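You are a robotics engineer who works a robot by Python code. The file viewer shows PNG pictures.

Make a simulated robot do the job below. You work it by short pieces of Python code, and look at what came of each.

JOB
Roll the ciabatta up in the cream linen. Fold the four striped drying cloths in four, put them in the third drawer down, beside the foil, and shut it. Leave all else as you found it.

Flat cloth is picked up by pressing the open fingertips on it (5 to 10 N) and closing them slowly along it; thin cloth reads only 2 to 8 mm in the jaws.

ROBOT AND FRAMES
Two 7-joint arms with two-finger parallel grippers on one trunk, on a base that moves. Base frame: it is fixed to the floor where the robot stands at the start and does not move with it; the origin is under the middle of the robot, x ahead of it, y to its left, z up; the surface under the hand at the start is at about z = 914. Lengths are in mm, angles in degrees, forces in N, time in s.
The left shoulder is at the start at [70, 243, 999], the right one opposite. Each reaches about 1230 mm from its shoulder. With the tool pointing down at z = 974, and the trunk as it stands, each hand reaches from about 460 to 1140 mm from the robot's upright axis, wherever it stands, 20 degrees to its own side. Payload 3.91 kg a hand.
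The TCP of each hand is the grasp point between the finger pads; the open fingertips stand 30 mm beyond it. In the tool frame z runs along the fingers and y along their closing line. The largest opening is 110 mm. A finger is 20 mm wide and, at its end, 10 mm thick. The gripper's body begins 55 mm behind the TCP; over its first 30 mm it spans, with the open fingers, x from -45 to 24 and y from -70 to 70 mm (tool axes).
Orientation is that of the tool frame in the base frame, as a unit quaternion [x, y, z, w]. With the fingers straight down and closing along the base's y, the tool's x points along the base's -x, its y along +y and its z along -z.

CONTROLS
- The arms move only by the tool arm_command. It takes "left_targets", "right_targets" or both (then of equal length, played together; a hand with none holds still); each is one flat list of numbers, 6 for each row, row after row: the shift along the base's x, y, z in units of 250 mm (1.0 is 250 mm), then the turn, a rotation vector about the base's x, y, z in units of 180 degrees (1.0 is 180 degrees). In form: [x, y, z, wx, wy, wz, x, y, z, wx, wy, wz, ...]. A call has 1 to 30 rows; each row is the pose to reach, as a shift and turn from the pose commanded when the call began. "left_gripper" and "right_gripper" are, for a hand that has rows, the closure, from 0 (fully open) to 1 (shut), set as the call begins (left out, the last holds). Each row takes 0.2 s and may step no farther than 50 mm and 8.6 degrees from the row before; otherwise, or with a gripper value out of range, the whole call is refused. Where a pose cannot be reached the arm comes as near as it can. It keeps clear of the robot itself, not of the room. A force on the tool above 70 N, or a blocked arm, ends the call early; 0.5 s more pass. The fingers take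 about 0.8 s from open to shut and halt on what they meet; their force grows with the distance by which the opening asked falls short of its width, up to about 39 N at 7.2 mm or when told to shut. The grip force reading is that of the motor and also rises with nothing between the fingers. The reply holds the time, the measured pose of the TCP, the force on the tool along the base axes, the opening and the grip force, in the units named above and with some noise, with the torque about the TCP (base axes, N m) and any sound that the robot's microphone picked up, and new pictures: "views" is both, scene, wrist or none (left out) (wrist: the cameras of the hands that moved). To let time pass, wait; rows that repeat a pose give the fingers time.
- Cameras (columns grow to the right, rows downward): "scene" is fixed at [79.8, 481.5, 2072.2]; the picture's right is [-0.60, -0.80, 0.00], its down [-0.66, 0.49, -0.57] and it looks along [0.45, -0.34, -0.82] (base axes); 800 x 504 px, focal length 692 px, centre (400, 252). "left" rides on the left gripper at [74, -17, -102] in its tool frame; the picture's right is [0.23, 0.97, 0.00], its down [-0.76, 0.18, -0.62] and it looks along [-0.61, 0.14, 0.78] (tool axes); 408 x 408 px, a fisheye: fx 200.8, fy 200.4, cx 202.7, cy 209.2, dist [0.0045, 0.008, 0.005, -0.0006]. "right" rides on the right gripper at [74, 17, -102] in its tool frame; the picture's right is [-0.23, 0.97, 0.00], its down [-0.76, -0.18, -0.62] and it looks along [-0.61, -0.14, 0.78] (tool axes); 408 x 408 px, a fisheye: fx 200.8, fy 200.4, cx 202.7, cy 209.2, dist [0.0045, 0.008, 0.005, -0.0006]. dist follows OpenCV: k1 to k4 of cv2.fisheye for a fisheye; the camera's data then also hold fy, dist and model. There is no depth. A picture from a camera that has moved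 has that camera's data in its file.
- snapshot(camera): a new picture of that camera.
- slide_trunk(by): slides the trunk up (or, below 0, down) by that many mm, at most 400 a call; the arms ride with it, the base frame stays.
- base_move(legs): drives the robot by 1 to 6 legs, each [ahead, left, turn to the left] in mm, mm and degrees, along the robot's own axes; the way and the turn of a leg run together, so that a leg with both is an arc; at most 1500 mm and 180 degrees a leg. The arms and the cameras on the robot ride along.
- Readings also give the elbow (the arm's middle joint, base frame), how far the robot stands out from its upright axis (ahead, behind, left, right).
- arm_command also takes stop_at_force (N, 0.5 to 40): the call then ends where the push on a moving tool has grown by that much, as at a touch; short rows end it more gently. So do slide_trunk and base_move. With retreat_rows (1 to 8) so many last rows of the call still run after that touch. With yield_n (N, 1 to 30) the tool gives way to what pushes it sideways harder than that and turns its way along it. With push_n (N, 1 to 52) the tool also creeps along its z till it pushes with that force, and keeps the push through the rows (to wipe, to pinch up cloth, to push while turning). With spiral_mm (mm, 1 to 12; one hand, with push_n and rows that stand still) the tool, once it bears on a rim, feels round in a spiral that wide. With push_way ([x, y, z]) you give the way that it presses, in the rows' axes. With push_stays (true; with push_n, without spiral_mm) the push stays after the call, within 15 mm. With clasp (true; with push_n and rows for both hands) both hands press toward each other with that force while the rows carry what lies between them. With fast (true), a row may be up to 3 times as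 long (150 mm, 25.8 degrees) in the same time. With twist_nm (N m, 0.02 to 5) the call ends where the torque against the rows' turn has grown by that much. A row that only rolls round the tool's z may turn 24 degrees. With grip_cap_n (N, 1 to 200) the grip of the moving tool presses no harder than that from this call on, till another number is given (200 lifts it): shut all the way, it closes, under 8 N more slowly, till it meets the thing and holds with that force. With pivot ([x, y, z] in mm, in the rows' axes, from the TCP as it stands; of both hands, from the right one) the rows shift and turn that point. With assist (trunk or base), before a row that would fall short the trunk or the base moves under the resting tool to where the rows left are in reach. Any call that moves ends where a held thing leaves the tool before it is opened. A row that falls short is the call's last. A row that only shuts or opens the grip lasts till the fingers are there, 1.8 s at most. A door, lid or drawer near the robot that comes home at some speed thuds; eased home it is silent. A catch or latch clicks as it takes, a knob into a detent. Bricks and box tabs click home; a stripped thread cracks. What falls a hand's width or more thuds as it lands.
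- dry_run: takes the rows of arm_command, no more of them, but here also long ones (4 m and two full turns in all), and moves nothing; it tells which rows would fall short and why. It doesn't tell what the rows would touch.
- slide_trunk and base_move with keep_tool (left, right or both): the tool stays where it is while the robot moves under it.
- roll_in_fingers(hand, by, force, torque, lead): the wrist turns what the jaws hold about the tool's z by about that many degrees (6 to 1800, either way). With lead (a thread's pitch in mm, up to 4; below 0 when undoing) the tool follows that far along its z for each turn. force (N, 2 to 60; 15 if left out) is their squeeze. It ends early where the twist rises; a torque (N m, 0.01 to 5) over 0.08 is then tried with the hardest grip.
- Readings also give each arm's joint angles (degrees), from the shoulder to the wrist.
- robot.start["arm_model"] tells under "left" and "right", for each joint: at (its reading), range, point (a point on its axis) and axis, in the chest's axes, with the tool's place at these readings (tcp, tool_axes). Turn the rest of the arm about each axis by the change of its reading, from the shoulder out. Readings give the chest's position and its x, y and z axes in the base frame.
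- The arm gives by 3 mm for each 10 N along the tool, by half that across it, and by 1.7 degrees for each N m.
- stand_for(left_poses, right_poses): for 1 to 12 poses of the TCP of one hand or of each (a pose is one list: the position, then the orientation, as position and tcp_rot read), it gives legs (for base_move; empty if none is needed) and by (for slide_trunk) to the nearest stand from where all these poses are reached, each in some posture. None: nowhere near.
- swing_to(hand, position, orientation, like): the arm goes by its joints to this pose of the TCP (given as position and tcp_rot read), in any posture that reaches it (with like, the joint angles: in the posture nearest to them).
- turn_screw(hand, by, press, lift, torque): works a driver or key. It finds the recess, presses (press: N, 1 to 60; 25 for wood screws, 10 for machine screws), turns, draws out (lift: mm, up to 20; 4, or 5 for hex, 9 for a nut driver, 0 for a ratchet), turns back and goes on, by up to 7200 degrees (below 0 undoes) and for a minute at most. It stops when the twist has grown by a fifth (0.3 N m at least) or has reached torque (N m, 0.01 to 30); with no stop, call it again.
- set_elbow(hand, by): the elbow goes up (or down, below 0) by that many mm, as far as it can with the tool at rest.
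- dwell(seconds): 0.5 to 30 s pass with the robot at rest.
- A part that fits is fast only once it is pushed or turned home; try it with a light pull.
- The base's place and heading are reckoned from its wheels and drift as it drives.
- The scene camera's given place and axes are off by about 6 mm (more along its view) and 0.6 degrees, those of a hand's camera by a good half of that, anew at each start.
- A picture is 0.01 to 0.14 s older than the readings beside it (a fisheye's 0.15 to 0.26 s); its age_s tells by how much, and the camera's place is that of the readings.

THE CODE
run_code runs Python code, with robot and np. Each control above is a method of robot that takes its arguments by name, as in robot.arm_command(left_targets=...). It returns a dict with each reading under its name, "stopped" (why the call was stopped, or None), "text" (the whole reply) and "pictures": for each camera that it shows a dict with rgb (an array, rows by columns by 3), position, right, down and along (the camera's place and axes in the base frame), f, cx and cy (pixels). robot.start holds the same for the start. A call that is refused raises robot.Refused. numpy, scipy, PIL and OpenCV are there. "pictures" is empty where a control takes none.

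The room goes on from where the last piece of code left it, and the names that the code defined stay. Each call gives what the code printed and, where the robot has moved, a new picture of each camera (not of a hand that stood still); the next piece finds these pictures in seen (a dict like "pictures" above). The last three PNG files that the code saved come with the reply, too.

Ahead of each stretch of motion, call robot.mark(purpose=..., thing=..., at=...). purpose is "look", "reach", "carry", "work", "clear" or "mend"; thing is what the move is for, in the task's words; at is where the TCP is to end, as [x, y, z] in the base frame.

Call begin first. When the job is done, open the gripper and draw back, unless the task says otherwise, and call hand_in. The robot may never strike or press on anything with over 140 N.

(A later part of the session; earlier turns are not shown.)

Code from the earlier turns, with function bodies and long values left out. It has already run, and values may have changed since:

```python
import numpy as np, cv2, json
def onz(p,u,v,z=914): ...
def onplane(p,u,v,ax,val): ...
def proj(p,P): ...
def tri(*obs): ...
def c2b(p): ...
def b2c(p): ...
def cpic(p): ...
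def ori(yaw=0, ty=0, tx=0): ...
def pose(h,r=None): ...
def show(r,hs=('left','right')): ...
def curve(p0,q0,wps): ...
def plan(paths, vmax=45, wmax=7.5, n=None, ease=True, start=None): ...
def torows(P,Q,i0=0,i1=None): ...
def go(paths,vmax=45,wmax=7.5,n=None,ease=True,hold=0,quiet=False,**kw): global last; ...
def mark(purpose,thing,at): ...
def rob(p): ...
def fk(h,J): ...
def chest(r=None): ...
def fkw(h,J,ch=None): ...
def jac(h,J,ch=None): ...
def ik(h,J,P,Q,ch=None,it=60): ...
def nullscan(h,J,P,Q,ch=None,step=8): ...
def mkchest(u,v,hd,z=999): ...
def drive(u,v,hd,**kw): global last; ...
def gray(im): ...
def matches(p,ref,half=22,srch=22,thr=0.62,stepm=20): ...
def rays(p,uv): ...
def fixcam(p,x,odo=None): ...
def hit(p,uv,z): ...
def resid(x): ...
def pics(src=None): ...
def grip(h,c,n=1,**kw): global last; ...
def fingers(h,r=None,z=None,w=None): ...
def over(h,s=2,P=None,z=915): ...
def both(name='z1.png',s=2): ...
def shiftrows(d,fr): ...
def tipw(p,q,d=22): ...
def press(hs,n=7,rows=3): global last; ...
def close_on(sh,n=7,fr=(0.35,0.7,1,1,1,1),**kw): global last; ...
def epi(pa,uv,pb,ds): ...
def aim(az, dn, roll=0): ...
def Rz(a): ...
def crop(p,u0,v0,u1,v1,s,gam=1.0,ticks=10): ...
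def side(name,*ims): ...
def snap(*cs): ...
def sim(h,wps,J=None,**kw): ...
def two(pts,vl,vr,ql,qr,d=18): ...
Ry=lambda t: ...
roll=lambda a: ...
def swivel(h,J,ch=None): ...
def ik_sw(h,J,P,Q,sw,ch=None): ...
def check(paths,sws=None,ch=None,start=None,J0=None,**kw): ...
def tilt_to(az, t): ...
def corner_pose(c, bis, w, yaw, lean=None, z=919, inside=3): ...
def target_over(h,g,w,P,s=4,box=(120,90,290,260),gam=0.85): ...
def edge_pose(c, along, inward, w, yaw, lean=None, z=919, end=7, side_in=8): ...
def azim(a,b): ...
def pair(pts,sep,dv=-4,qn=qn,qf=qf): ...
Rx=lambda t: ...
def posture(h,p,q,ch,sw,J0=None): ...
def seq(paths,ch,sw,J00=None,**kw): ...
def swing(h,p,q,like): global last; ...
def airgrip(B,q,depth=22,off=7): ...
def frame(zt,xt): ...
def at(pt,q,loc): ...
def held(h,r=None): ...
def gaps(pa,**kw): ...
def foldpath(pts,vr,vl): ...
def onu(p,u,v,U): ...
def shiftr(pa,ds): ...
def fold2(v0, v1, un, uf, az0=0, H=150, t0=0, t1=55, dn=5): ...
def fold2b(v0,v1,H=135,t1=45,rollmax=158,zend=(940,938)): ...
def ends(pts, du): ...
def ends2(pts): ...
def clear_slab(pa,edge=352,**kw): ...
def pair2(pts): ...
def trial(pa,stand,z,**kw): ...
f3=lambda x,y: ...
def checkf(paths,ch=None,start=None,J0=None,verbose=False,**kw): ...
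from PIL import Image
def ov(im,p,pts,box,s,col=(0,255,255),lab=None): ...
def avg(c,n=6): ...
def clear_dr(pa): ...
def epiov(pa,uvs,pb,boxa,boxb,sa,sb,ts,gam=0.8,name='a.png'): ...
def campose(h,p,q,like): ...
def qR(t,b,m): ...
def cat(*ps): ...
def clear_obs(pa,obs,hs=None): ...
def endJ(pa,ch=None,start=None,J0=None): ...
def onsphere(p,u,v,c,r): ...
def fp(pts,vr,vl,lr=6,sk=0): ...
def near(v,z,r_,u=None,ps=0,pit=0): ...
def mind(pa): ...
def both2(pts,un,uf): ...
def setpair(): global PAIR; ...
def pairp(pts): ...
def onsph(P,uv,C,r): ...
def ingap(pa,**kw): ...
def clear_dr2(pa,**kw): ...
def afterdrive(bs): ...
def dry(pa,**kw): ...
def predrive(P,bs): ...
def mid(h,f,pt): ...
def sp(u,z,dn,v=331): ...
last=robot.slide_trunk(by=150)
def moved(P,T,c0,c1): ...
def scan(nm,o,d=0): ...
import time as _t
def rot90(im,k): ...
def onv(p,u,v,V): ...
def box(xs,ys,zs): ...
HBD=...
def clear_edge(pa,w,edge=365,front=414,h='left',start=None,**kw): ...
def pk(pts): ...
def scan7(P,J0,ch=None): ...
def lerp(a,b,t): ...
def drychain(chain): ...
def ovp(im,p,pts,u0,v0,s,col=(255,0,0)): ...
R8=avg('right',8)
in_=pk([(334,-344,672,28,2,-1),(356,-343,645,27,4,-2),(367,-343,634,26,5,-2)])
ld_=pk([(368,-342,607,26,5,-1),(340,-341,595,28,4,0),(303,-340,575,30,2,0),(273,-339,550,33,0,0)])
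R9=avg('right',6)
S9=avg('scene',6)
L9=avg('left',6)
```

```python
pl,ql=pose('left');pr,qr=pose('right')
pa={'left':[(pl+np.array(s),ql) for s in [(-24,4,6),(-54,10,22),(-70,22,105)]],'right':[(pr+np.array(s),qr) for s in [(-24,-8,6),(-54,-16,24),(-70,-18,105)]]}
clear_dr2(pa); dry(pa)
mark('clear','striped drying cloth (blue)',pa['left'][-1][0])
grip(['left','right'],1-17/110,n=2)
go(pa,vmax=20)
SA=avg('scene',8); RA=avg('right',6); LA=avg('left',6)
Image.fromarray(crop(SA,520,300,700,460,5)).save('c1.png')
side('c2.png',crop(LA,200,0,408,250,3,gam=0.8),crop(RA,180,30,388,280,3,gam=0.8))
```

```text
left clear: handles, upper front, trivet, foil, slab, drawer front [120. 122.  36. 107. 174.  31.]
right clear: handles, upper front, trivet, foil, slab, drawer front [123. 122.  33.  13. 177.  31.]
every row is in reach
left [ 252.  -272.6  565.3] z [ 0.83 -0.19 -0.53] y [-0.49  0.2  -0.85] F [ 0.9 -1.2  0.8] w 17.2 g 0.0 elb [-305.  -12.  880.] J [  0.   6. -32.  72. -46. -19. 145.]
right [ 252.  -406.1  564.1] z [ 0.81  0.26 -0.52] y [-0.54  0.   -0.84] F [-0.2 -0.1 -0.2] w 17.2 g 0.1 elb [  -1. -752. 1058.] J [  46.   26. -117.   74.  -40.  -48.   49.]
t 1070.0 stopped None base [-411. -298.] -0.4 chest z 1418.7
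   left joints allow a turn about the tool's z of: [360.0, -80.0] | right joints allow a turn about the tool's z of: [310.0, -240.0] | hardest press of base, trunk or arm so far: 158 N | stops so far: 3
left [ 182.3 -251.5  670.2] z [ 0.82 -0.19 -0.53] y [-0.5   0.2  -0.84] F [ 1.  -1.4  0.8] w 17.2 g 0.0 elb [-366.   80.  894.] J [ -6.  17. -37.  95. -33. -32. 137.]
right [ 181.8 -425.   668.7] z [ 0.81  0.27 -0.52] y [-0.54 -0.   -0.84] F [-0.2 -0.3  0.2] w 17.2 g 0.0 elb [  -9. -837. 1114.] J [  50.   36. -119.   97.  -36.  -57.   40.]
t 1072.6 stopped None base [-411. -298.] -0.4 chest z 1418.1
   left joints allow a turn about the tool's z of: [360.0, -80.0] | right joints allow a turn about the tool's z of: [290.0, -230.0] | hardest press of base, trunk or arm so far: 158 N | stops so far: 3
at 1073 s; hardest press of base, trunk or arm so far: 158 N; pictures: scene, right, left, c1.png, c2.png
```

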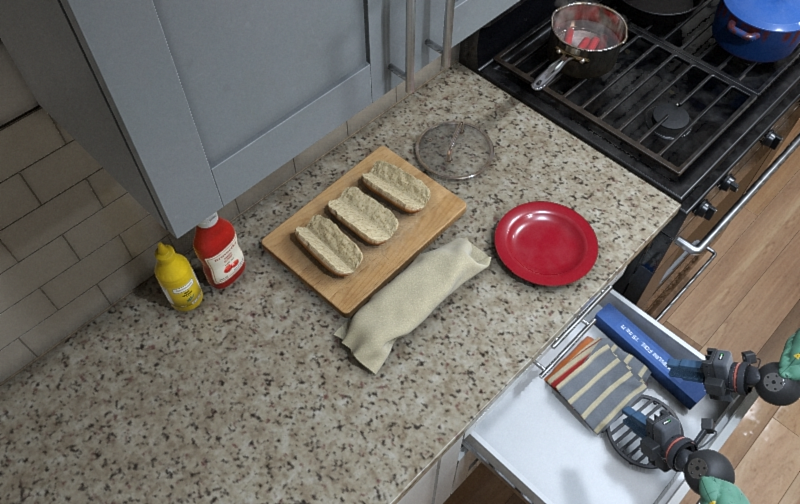

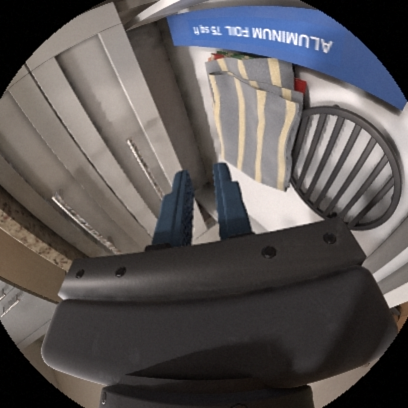

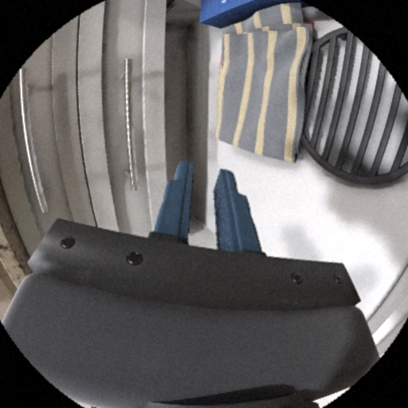

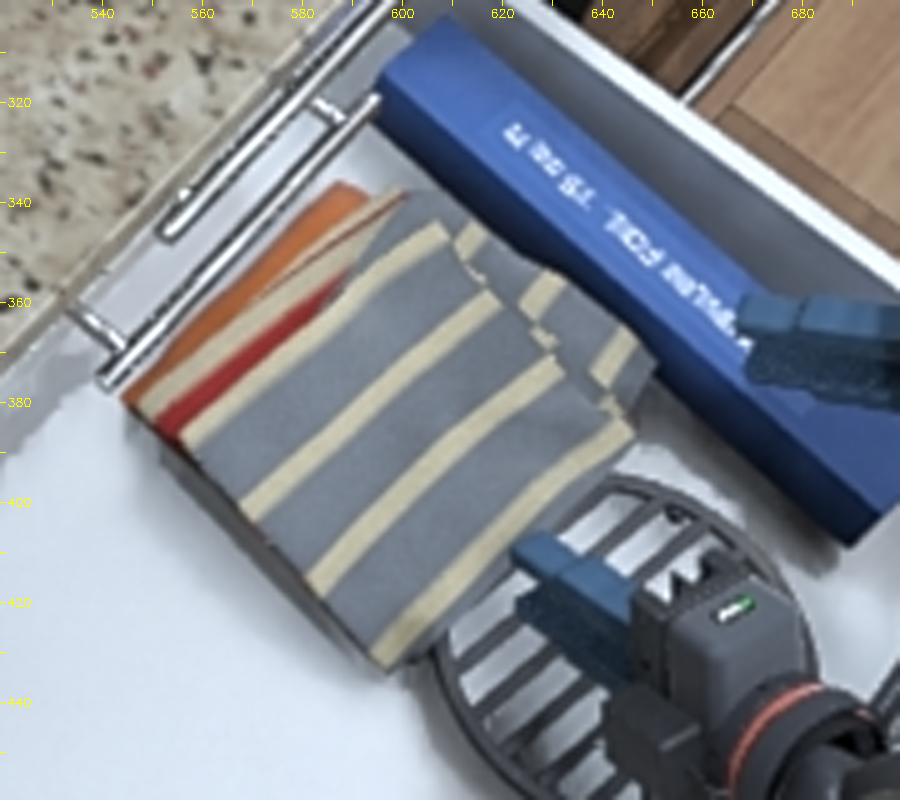

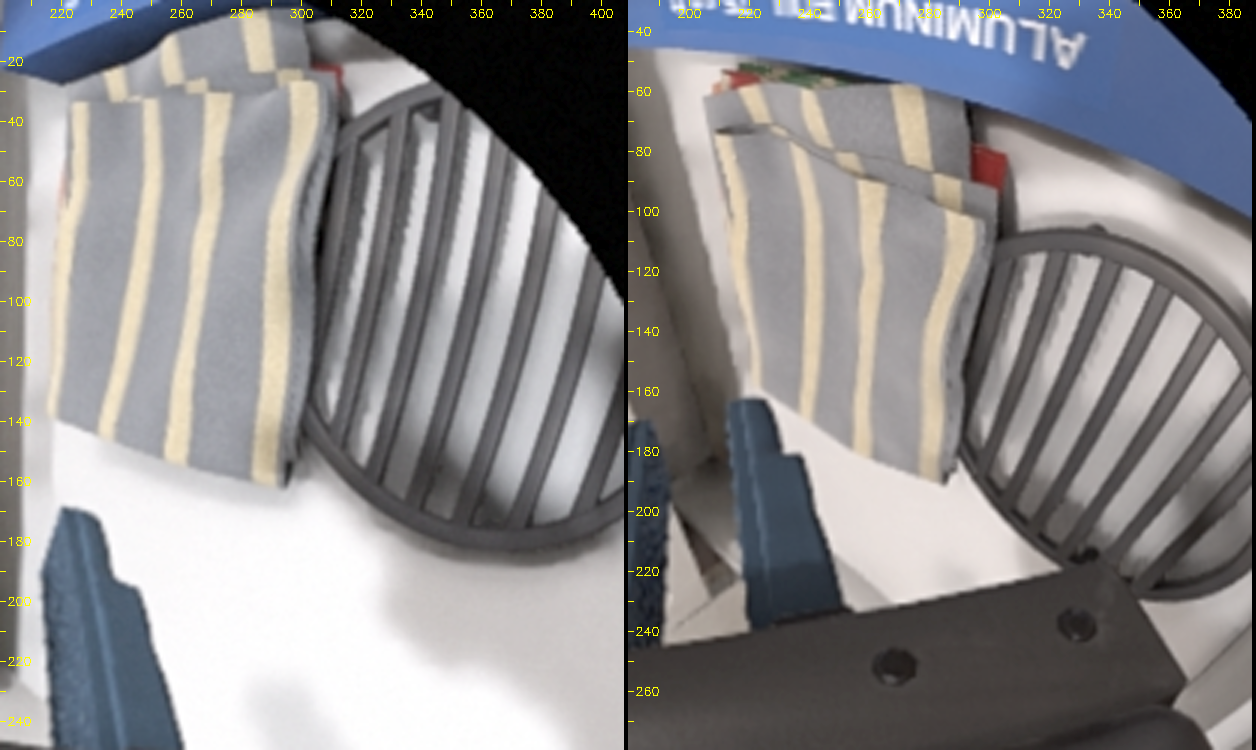

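```python
SA=avg('scene',14); RA=avg('right',12); LA=avg('left',12)
side('c1.png',crop(RA,195,35,325,135,7,gam=0.8,ticks=5))
side('c2.png',crop(SA,590,325,665,400,9,gam=0.8,ticks=5),crop(LA,215,0,325,70,6,gam=0.8,ticks=5))
pts={'spine near':[(SA,597,434),(RA,285,191),(LA,294,162)],'spine far':[(SA,555,387),(RA,220,161),(LA,215,138)],'top far':[(SA,608,344),(RA,209,74),(LA,223,34)],'L4 corner':[(SA,646,387),(RA,299,104),(LA,308,28)],'L2 corner':[(SA,651,371),(RA,291,60)]}
for k,o in pts.items(): print(k,tri(*o))
```

```text
spine near (array([ 223.7, -251. ,  501.7]), [5.0, 3.9, 1.3])
spine far (array([ 359.3, -260.5,  532.6]), [3.8, 4.9, 2.1])
top far (array([ 339.2, -437.9,  534.6]), [4.3, 4.3, 6.3])
L4 corner (array([ 209.9, -421.4,  514.8]), [4.7, 3.2, 3.9])
L2 corner (array([ 222.4, -469.4,  512.1]), [2.2, 2.2])
at 1073 s; hardest press of base, trunk or arm so far: 158 N; pictures: c1.png, c2.png
```

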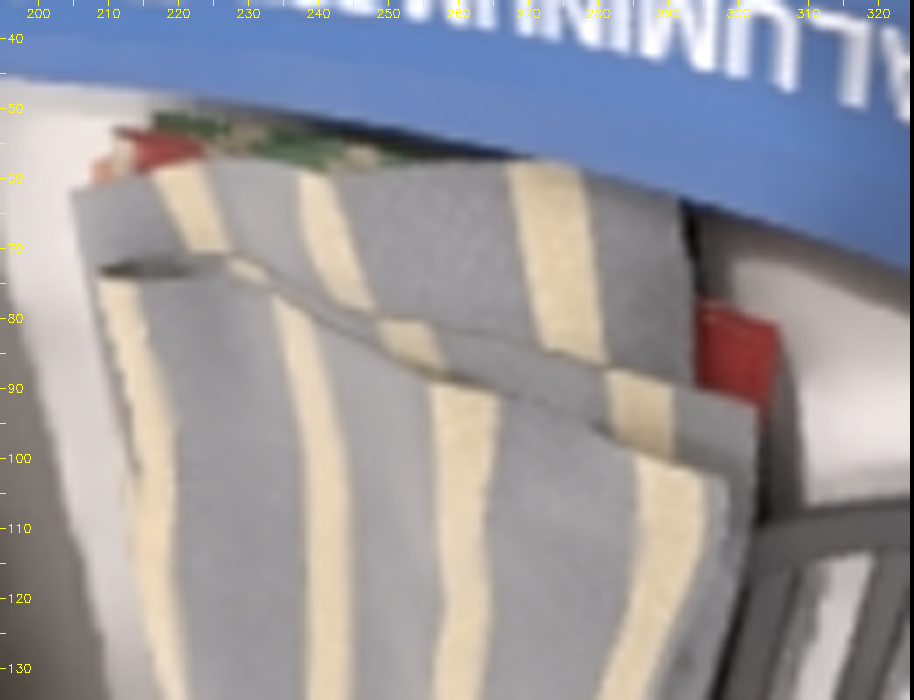

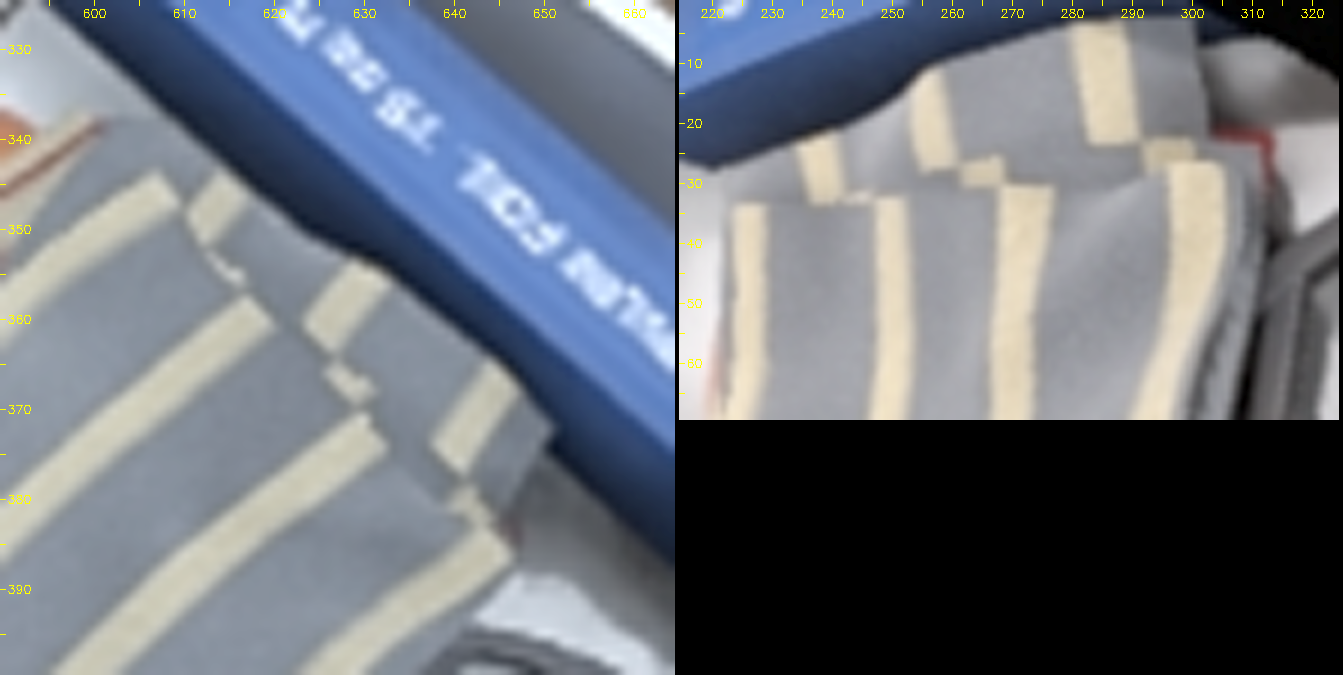

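```python
print('L3 corner',tri((RA,302.5,93),(LA,310,23)),'L4 corner',tri((RA,298,104),(LA,307,28)),'L2 hem',tri((RA,293,65),(LA,300,5)),'red corner',tri((RA,306,81),(LA,313,22)))
for nm,px in [('L3',(302.5,93)),('L4',(298,104)),('L2 hem at L3 end',(294,90)),('red',(306,81)),('L3 hem',(300,115)),('L3 hem',(295,140))]:
    print(nm,[onz(RA,*px,z)[:2].tolist() for z in (495,505,515)])
print('right wall top (scene)',[onz(SA,*px,z).tolist() for px in [(640,311),(700,356)] for z in (555,575)])
print('foil near end',onz(SA,690,408,480),onz(SA,700,392,535))
print('trivet',[onz(RA,*px,495).tolist() for px in [(303,112),(325,106),(365,135),(290,165)]])
qc=aim(3,38,90); pa={'right':[tipw((190,-424,590),aim(9,35,90),30),tipw((180,-421,538),qc,30)]}
clear_dr2(pa); mind({'left':[pose('left')]*2,**pa}); dry(pa)
```

```text
L3 corner (array([ 216.4, -431.9,  501.8]), [0.4, 0.4]) L4 corner (array([ 216. , -420.9,  510.4]), [0.1, 0.1]) L2 hem (array([ 229.9, -461.8,  501.3]), [0.6, 0.6]) red corner (array([ 220.9, -441.5,  486.5]), [0.1, 0.1])
L3 [[219.8, -428.8], [214.1, -433.5], [208.4, -438.2]]
L4 [[225.1, -412.4], [219.2, -417.9], [213.2, -423.4]]
L2 hem at L3 end [[231.6, -429.0], [225.3, -433.7], [219.0, -438.4]]
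red [[216.1, -444.9], [210.5, -448.8], [205.0, -452.7]]
L3 hem [[221.2, -398.4], [215.4, -404.6], [209.7, -410.9]]
L3 hem [[225.3, -357.4], [219.3, -365.7], [213.3, -373.9]]
right wall top (scene) [[331.0, -560.5, 555.0], [328.5, -546.9, 575.0], [158.0, -559.5, 555.0], [157.9, -546.0, 575.0]]
foil near end [ 100.8 -472.3  480. ] [ 107.5 -491.2  535. ]
trivet [[217.3, -404.3, 495.0], [189.9, -423.3, 495.0], [138.5, -412.4, 495.0], [228.9, -307.9, 495.0]]
right clear: handles, upper front, trivet, foil, slab, drawer front [158. 193.  38.  16. 178.  16.]
hand to hand 54
every row is in reach
at 1073 s; hardest press of base, trunk or arm so far: 158 N; pictures: scene
```

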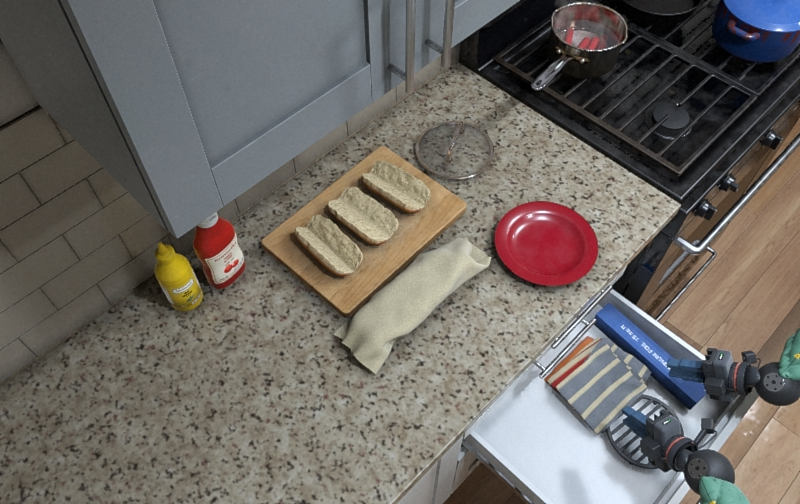

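```python
def lowtip(P,q,w): return at(P,q,[0,w/2,30])
def clear_in(pa,w,**kw):
    Ps,Qs=plan(pa,**kw)['right']; F=np.vstack([box((-10,10),(s*w/2,s*(w/2+10)),(30,20,10)) for s in(1,-1)]+[box((-11,11),(s*w/2,s*(w/2+18)),(5,-25,-55)) for s in(1,-1)]); m=[1e9]*5
    for p,q in zip(Ps,Qs):
        A=p+q.apply(np.vstack([HBD,F])); wv=p-q.apply([0,0,192])
        m[0]=min(m[0],np.maximum(A[:,2]-496,np.linalg.norm(A[:,:2]-[150,-340],axis=1)-93).min())
        m[1]=min(m[1],np.maximum(np.maximum(A[:,2]-536,A[:,1]+450+(A[:,0]-100)*0.085),100-A[:,0]).min())
        m[2]=min(m[2],np.maximum(A[:,2]-575,A[:,1]+545).min())
        m[3]=min(m[3],np.hypot(max(0,wv[0]-15),max(0,wv[2]-597))-58)
        m[4]=min(m[4],A[:,2].min()-481)
    print('trivet, foil, right wall, front, floor',np.round(m))
qc=aim(0,43,90)
pa={'right':[tipw((205,-424,595),aim(8,39,90),30),lowtip((203,-422,517),qc,30)]}
clear_in(pa,30,vmax=12); mind({'left':[pose('left')]*2,**pa}); dry(pa)
nxt={'right':[lowtip((226,-422,495),qc,30)]}; clear_in(nxt,30,start={'right':pa['right'][-1]},vmax=5)
```

```text
trivet, foil, right wall, front, floor [14.  3. 18. 32. 29.]
hand to hand 51
every row is in reach
trivet, foil, right wall, front, floor [ 1.  4. 23. 26.  7.]
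at 1073 s; hardest press of base, trunk or arm so far: 158 N; pictures: scene
```

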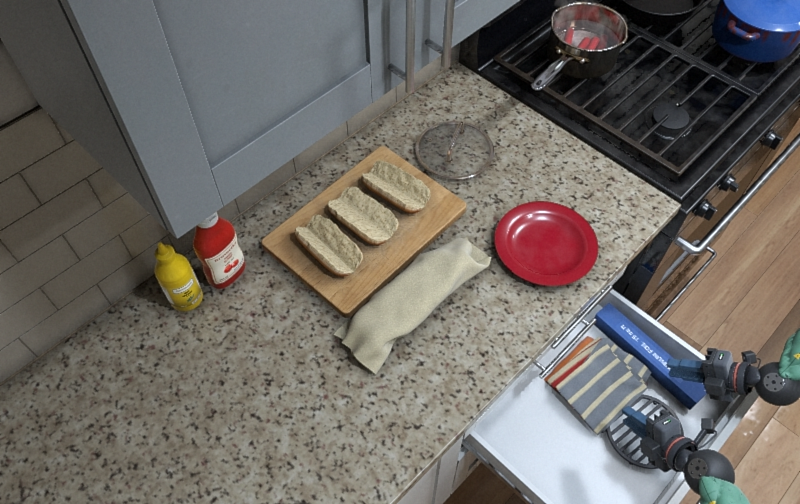

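```python
mark('work','striped drying cloth (blue)',nxt['right'][0][0])
go({'right':pa['right'][:1]+[lowtip((200,-422,530),qc,30)]},vmax=22,right_gripper=1-30/110,quiet=True)
go({'right':pa['right'][1:]},vmax=6,stop_at_force=4,hold=1)
RB=avg('right',12); LB=avg('left',10); SB=avg('scene',6)
im=crop(RB,150,90,300,230,7,gam=0.7,ticks=10)
ovp(im,RB,[(216,-432,502),(216,-421,510),(230,-462,501),(221,-442,487)],150,90,7,(0,255,0))
p,q=nxt['right'][0]; ovp(im,RB,p+q.apply(box((-10,10),(15,25,-15),(30,))),150,90,7)
Image.fromarray(im).save('c1.png')
Image.fromarray(crop(LB,240,0,380,110,7,gam=0.7)).save('c2.png')
```

```text
right [ 190.9 -421.5  548.9] z [ 0.74  0.   -0.68] y [-0.68 -0.   -0.74] F [-0.1  0.3  0.4] w 30.1 g 0.1 elb [  -7. -753. 1052.] J [  45.   26. -118.   80.  -18.  -59.   34.]
t 1075.4 stopped None base [-411. -298.] -0.4 chest z 1418.5
   right joints allow a turn about the tool's z of: [250.0, -220.0] | hardest press of base, trunk or arm so far: 158 N | stops so far: 3
at 1075 s; hardest press of base, trunk or arm so far: 158 N; pictures: scene, right, c1.png, c2.png
```

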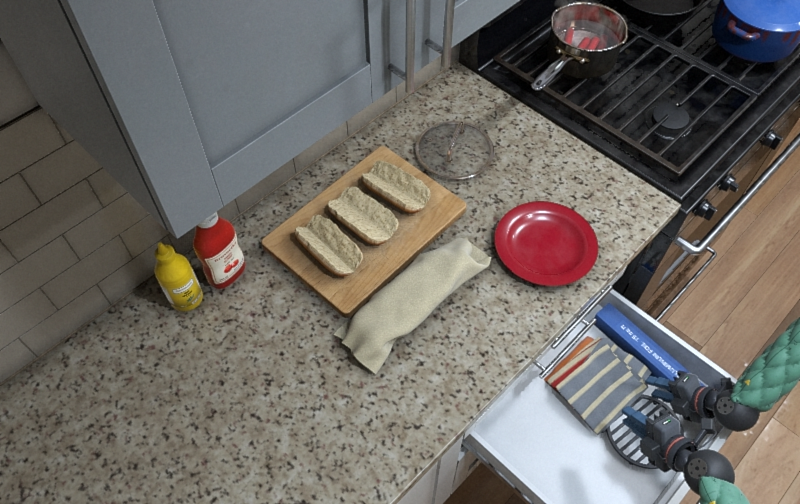

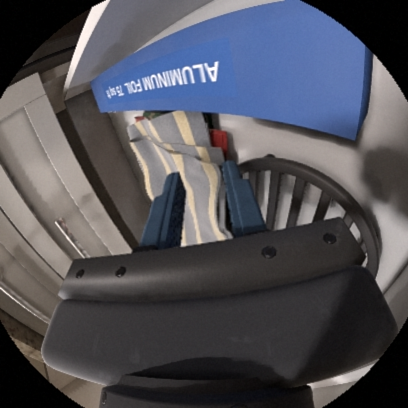

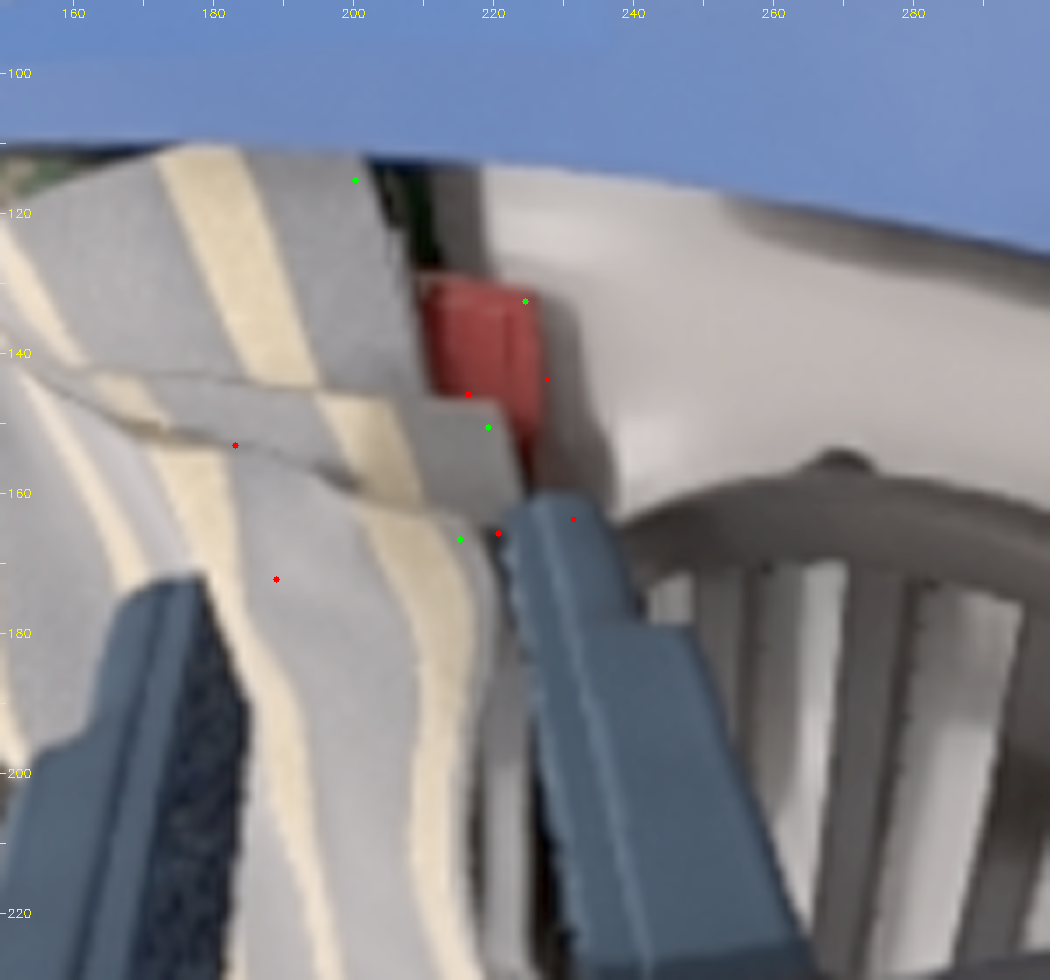

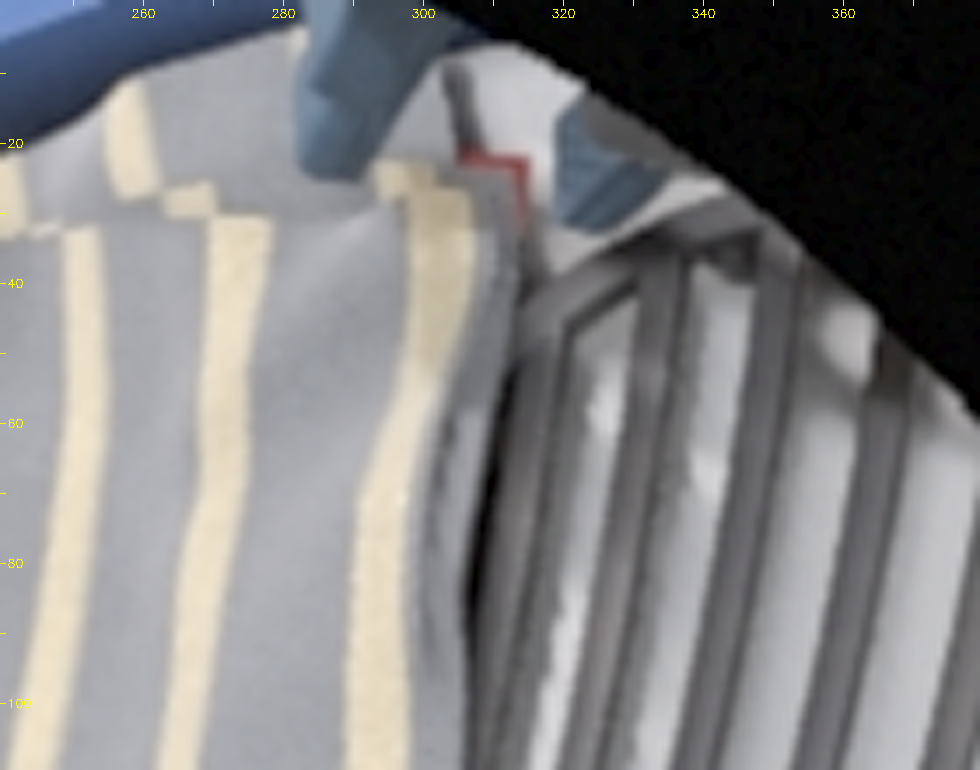

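```python
for nm,o in {'L3':[(RB,220.5,146.5),(LB,312.5,23.5),(RA,302.5,93)],'L4':[(RB,216,164),(LB,309,27.5),(RA,298,104)],'L3/L2 crossing':[(RB,210.5,146),(LB,305,22.5)],'red':[(RB,226,130.5),(LB,315,22),(RA,306,81)],'L3 stripe end':[(RB,205,146),(LB,301.5,23),(RA,290,89.5)],'trivet foot':[(RB,269,155),(RA,335,105)]}.items():
    print(nm,tri(*o),tri(*o[:2]))
p,q=pose('right'); tp=p+q.apply(box((10,-10),(15,25,-15),(30,))); print(np.round(tp)); print(np.round(proj(RB,tp),1)); print(np.round(proj(LB,tp),1))
for px in [(238,165),(245,161),(255,159)]: print('rim',[onz(RB,*px,z)[:2].tolist() for z in(488,492,496)])
for px in [(314,44),(320,39),(330,33)]: print('rimL',[onz(LB,*px,z)[:2].tolist() for z in(488,492,496)])
for px in [(202,113),(208,130),(210.5,146)]: print('L2 hem',[onz(RB,*px,z)[:2].tolist() for z in(496,500,504)])
```

```text
L3 (array([ 216.6, -432.6,  499. ]), [1.7, 1.0, 1.8]) (array([ 217.1, -433.6,  497.6]), [0.8, 0.8])
L4 (array([ 215.6, -421.8,  509.2]), [1.2, 0.8, 1.5]) (array([ 215.8, -422.5,  508.2]), [0.5, 0.5])
L3/L2 crossing (array([ 225.3, -434.5,  501.3]), [0.7, 0.7]) (array([ 225.3, -434.5,  501.3]), [0.7, 0.7])
red (array([ 220.6, -442.2,  485.1]), [1.1, 1.0, 1.3]) (array([ 220.7, -442.8,  484.2]), [0.7, 0.7])
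L3 stripe end (array([ 230.1, -433.6,  503.6]), [1.4, 1.7, 1.7]) (array([ 230.2, -434.4,  502.6]), [1.2, 1.2])
trivet foot (array([ 185.9, -421. ,  475.4]), [0.9, 0.9]) (array([ 185.9, -421. ,  475.4]), [0.9, 0.9])
[[ 203. -431.  518.]
 [ 196. -431.  510.]
 [ 223. -431.  540.]
 [ 203. -411.  518.]
 [ 196. -411.  510.]
 [ 223. -411.  540.]]
[[218.  162.3]
 [231.5 159.7]
 [178.5 170.9]
 [222.9 184.9]
 [235.5 182.5]
 [185.9 192.4]]
[[314.4  15.8]
 [322.9  17.8]
 [287.8  10.7]
 [314.7  31.1]
 [323.2  33.1]
 [288.1  26. ]]
rim [[211.1, -412.6], [207.4, -415.5], [203.7, -418.3]]
rim [[202.4, -418.5], [199.0, -421.1], [195.6, -423.8]]
rim [[191.6, -422.7], [188.5, -425.2], [185.5, -427.7]]
rimL [[219.4, -408.4], [217.3, -406.7], [215.2, -404.9]]
rimL [[211.1, -414.8], [209.1, -412.9], [207.1, -411.0]]
rimL [[197.6, -421.9], [195.8, -420.0], [194.1, -418.0]]
L2 hem [[233.2, -462.4], [228.4, -463.6], [223.7, -464.8]]
L2 hem [[230.9, -446.9], [226.2, -448.7], [221.5, -450.5]]
L2 hem [[232.6, -431.4], [227.9, -433.8], [223.1, -436.1]]
at 1075 s; hardest press of base, trunk or arm so far: 158 N; pictures: none, as the robot has not moved
```

```python
W=35
pa={'right':[lowtip((210,-424.5,501),qc,W),lowtip((216,-424.5,494.5),qc,W),lowtip((223.5,-424,494.5),qc,W)]}
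go(pa,vmax=4,stop_at_force=3,hold=1)
RC_=avg('right',6); LC_=avg('left',6)
if not last['stopped']:
    go({'right':[lowtip((224,-423,503),qc,W),lowtip((229,-421,512),qc,W)]},vmax=5,hold=1)
RD=avg('right',8); LD=avg('left',8)
side('c1.png',crop(RC_,160,120,260,220,6,gam=0.7),crop(RD,160,120,260,220,6,gam=0.7))
side('c2.png',crop(LC_,265,0,345,80,7,gam=0.7),crop(LD,265,0,345,80,7,gam=0.7))
```

```text
right [ 198.5 -425.2  535.1] z [ 0.73  0.   -0.69] y [-0.69 -0.   -0.73] F [-0.4  0.3  2.8] w 29.9 g 0.1 elb [  -9. -747. 1047.] J [  44.   26. -117.   78.  -17.  -56.   34.]
t 1077.2 stopped stopped in row 7 (right hand): the force on the tool changed by as much as was asked; the commanded pose now lies on the row's line, as far along as the tool got base [-411. -298.] -0.4 chest z 1418.5
   right joints allow a turn about the tool's z of: [250.0, -230.0] | hardest press of base, trunk or arm so far: 158 N | stops so far: 3 | stopped in row 7 (right hand): the force on the tool changed by as much as was asked; the commanded pose now lies on the row's line, as far along as the tool got
at 1077 s; hardest press of base, trunk or arm so far: 158 N; pictures: scene, right, c1.png, c2.png
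```

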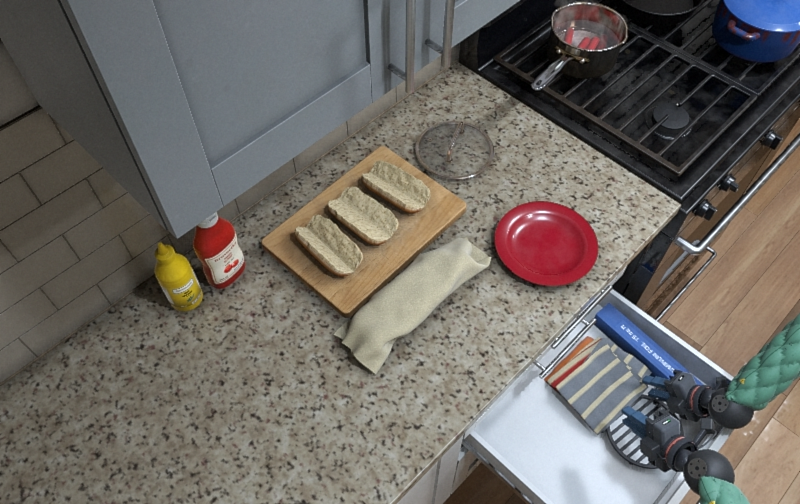

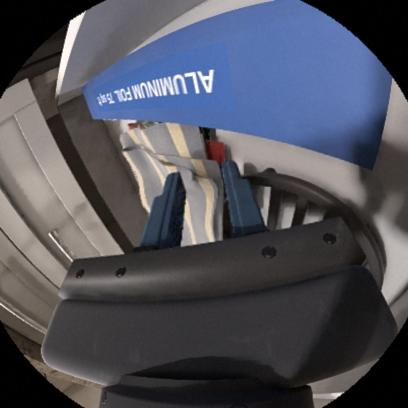

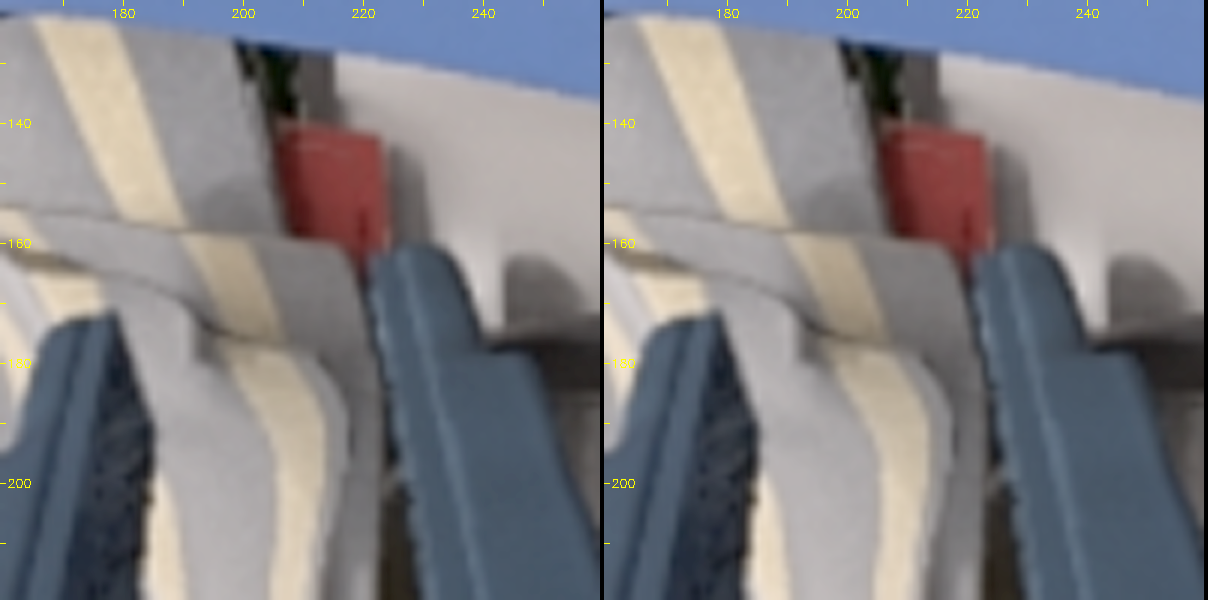

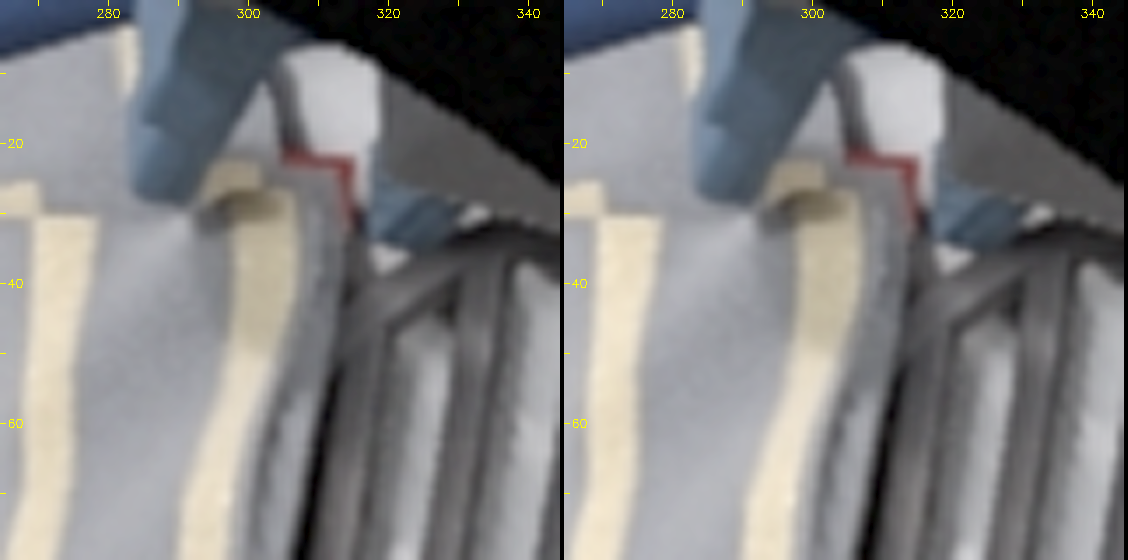

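```python
print([k for k in last if 'torque' in k or 'ft' in k])
print(b2c(last['right_ft_force']), [ (k,np.round(b2c(last[k]),3)) for k in last if k.startswith('right') and 'torque' in k])
p,q=pose('right'); A=p+q.apply(HBD); i=np.argsort(A[:,2])[:8]; print(np.round(A[i]))
print('rim top',tri((RB,255,163),(LB,331,35)))
SB=avg('scene',8); Image.fromarray(crop(SB,610,345,730,445,8,gam=0.7)).save('c1.png')
Image.fromarray(crop(LD,290,0,408,120,8,gam=0.6)).save('c2.png')
```

```text
['left_position', 'left_tcp_rot', 'left_ft_force', 'left_moment', 'left_width', 'left_grip_force', 'left_joint angles', 'left_elbow', 'right_ft_force', 'trunk travel left (down, up)']
[-0.36693908  0.25564764  2.8       ] []
[[ 110. -380.  522.]
 [ 110. -390.  522.]
 [ 110. -400.  522.]
 [ 110. -410.  522.]
 [ 110. -420.  522.]
 [ 110. -430.  522.]
 [ 110. -439.  522.]
 [ 111. -449.  522.]]
rim top (array([ 194.6, -418.5,  487.5]), [1.8, 1.8])
at 1077 s; hardest press of base, trunk or arm so far: 158 N; pictures: c1.png, c2.png
```

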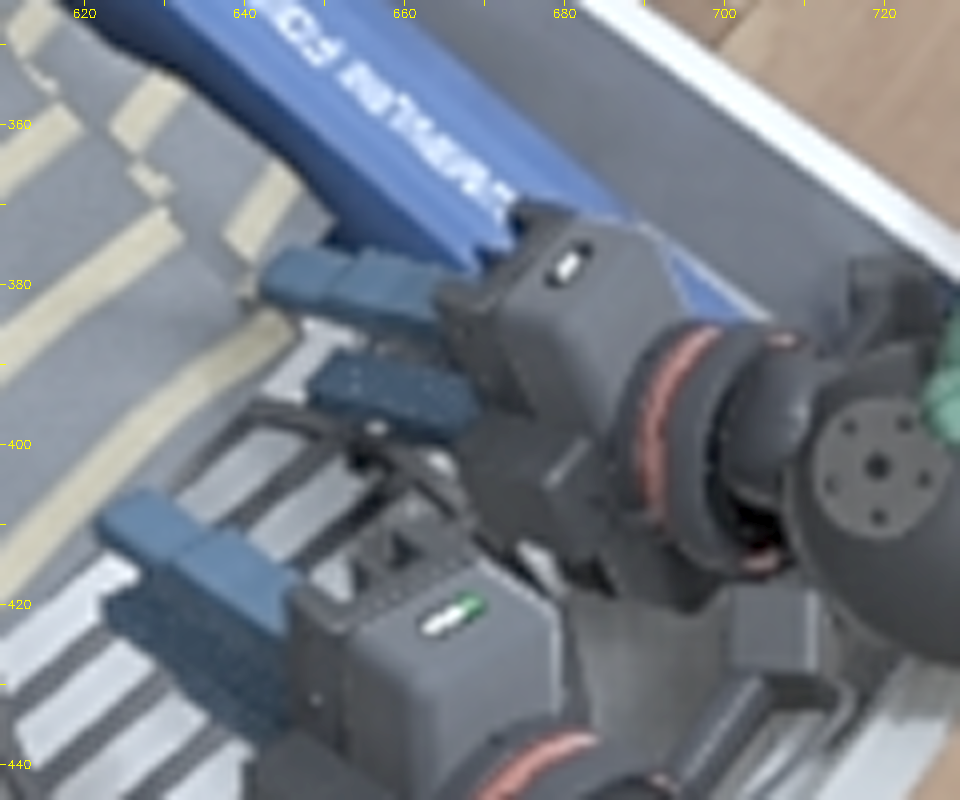

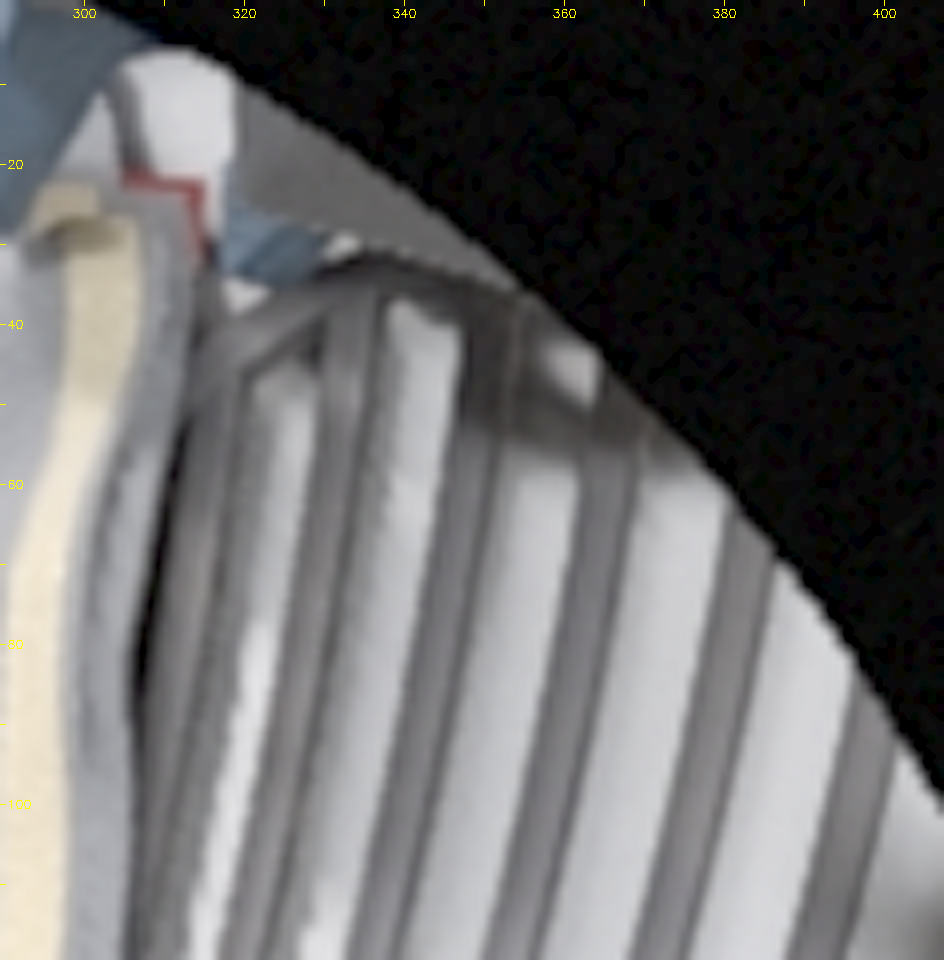

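```python
print(last['right_moment'], last['right_ft_force']); 
print([l for l in last['text'].split('\n') if 'right' in l][:12])
M=b2c(last['right_moment']); F=b2c(last['right_ft_force']); print('M',M,'F',F,'lever mm',np.cross(F,M)/(F@F)*1000)
print('foil top-left edge',[tri((RD,*a),(RB,*b)) for a,b in [((376,168),(358,140))]], onz(RD,376,168,535), onz(RD,300,147,535), onz(RD,220,130,535))
```

```text
[-0.04, 0.08, -0.05] [-0.4, 0.2, 2.8]
['right_position: [257.8, -392.1, 535.1]', 'right_tcp_rot: [0.695, -0.6, 0.259, -0.3]', 'right_ft_force: [-0.4, 0.2, 2.8]', 'right_moment: [-0.04, 0.08, -0.05]', 'right_width: 29.9', 'right_grip_force: 0.1', 'right_joint angles: [44.1, 25.7, -117.1, 77.5, -17.2, -56.4, 34.2]', 'right_elbow: [99.0, -740.0, 1047.1]', "right joints allow a turn about the tool's z of: [250.0, -230.0]", "stopped in row 7 (right hand): the force on the tool changed by as much as was asked; the commanded pose now lies on the row's line, as far along as the tool got"]
M [-0.02803254  0.08493631 -0.05      ] F [-0.36693908  0.25564764  2.8       ] lever mm [-31.16965836 -12.04453397  -2.98507463]
foil top-left edge [(array([ 110.3, -469.5,  531.3]), [0.5, 0.5])] [ 110.1 -471.6  535. ] [ 134.9 -472.   535. ] [ 169.7 -474.1  535. ]
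at 1077 s; hardest press of base, trunk or arm so far: 158 N; pictures: none, as the robot has not moved
```

```python
go({'right':[lowtip((208.5,-428,503),qc,W),lowtip((210,-431.5,502),qc,W)]},n=2,quiet=True)
go({'right':[lowtip((213,-431.5,496),qc,W),lowtip((217,-431.5,494.5),qc,W),lowtip((223,-430.5,494.5),qc,W)]},vmax=4,stop_at_force=3,hold=1)
RC_=avg('right',6); LC_=avg('left',6)
side('c1.png',crop(RC_,160,120,260,220,6,gam=0.7),crop(LC_,265,0,345,80,7,gam=0.7))
p,q=pose('right'); print(p+q.apply([0,W/2,30]))
```

```text
right [ 212.5 -430.9  527.9] z [ 0.73 -0.   -0.68] y [-0.68  0.01 -0.73] F [-0.   0.4  0.3] w 30.1 g 0.0 elb [ -10. -742. 1043.] J [  44.   25. -116.   75.  -18.  -55.   35.]
t 1079.6 stopped None base [-411. -298.] -0.4 chest z 1418.5
   right joints allow a turn about the tool's z of: [250.0, -230.0] | hardest press of base, trunk or arm so far: 158 N | stops so far: 3
[ 222.69639466 -430.91719673  494.69198352]
at 1080 s; hardest press of base, trunk or arm so far: 158 N; pictures: scene, right, c1.png
```

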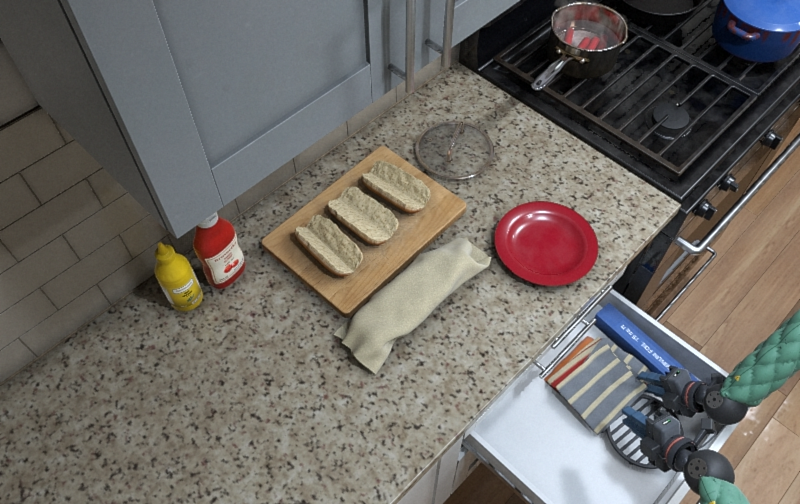

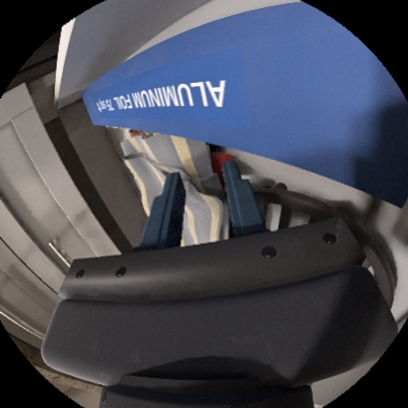

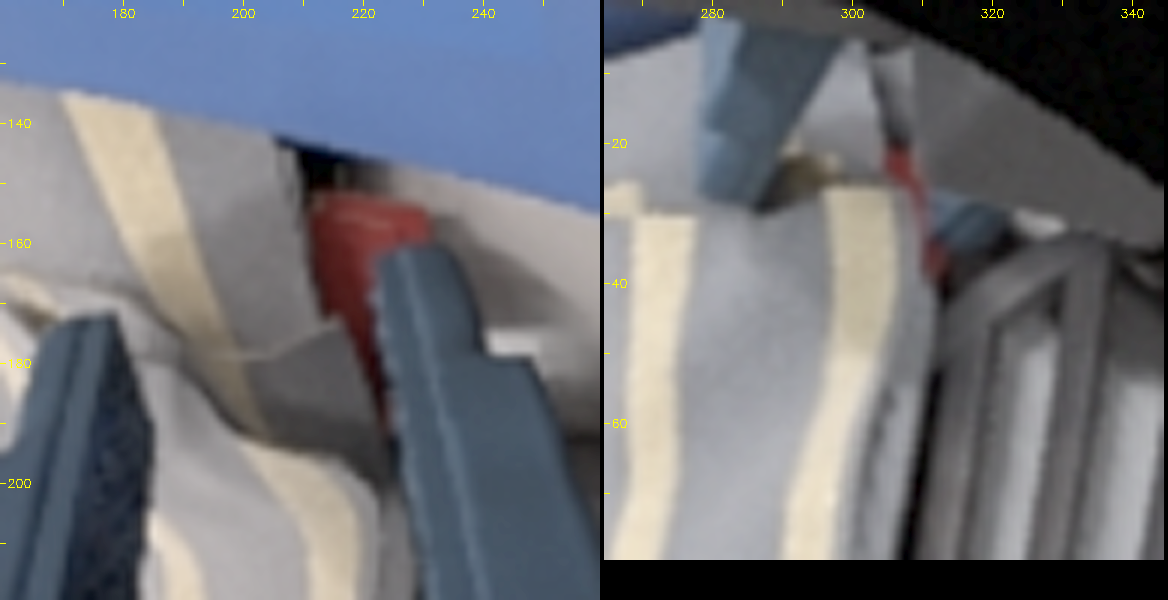

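```python
go({'right':[lowtip((223,-428,499),qc,W),lowtip((223,-420,502),qc,W),lowtip((224,-414,507),qc,W),lowtip((228,-412,514),qc,W)]},vmax=5,stop_at_force=3,hold=1)
RD=avg('right',8); LD=avg('left',8)
side('c1.png',crop(RD,160,120,260,220,6,gam=0.7),crop(LD,265,0,345,80,7,gam=0.7))
```

```text
right [ 218.5 -411.4  546.9] z [ 0.73 -0.   -0.68] y [-0.68 -0.   -0.73] F [-0.4  0.1  0.2] w 30.1 g 0.0 elb [   1. -738. 1052.] J [  45.   25. -116.   77.  -15.  -56.   32.]
t 1081.6 stopped None base [-411. -298.] -0.4 chest z 1418.9
   right joints allow a turn about the tool's z of: [240.0, -220.0] | hardest press of base, trunk or arm so far: 158 N | stops so far: 3
at 1082 s; hardest press of base, trunk or arm so far: 158 N; pictures: scene, right, c1.png
```

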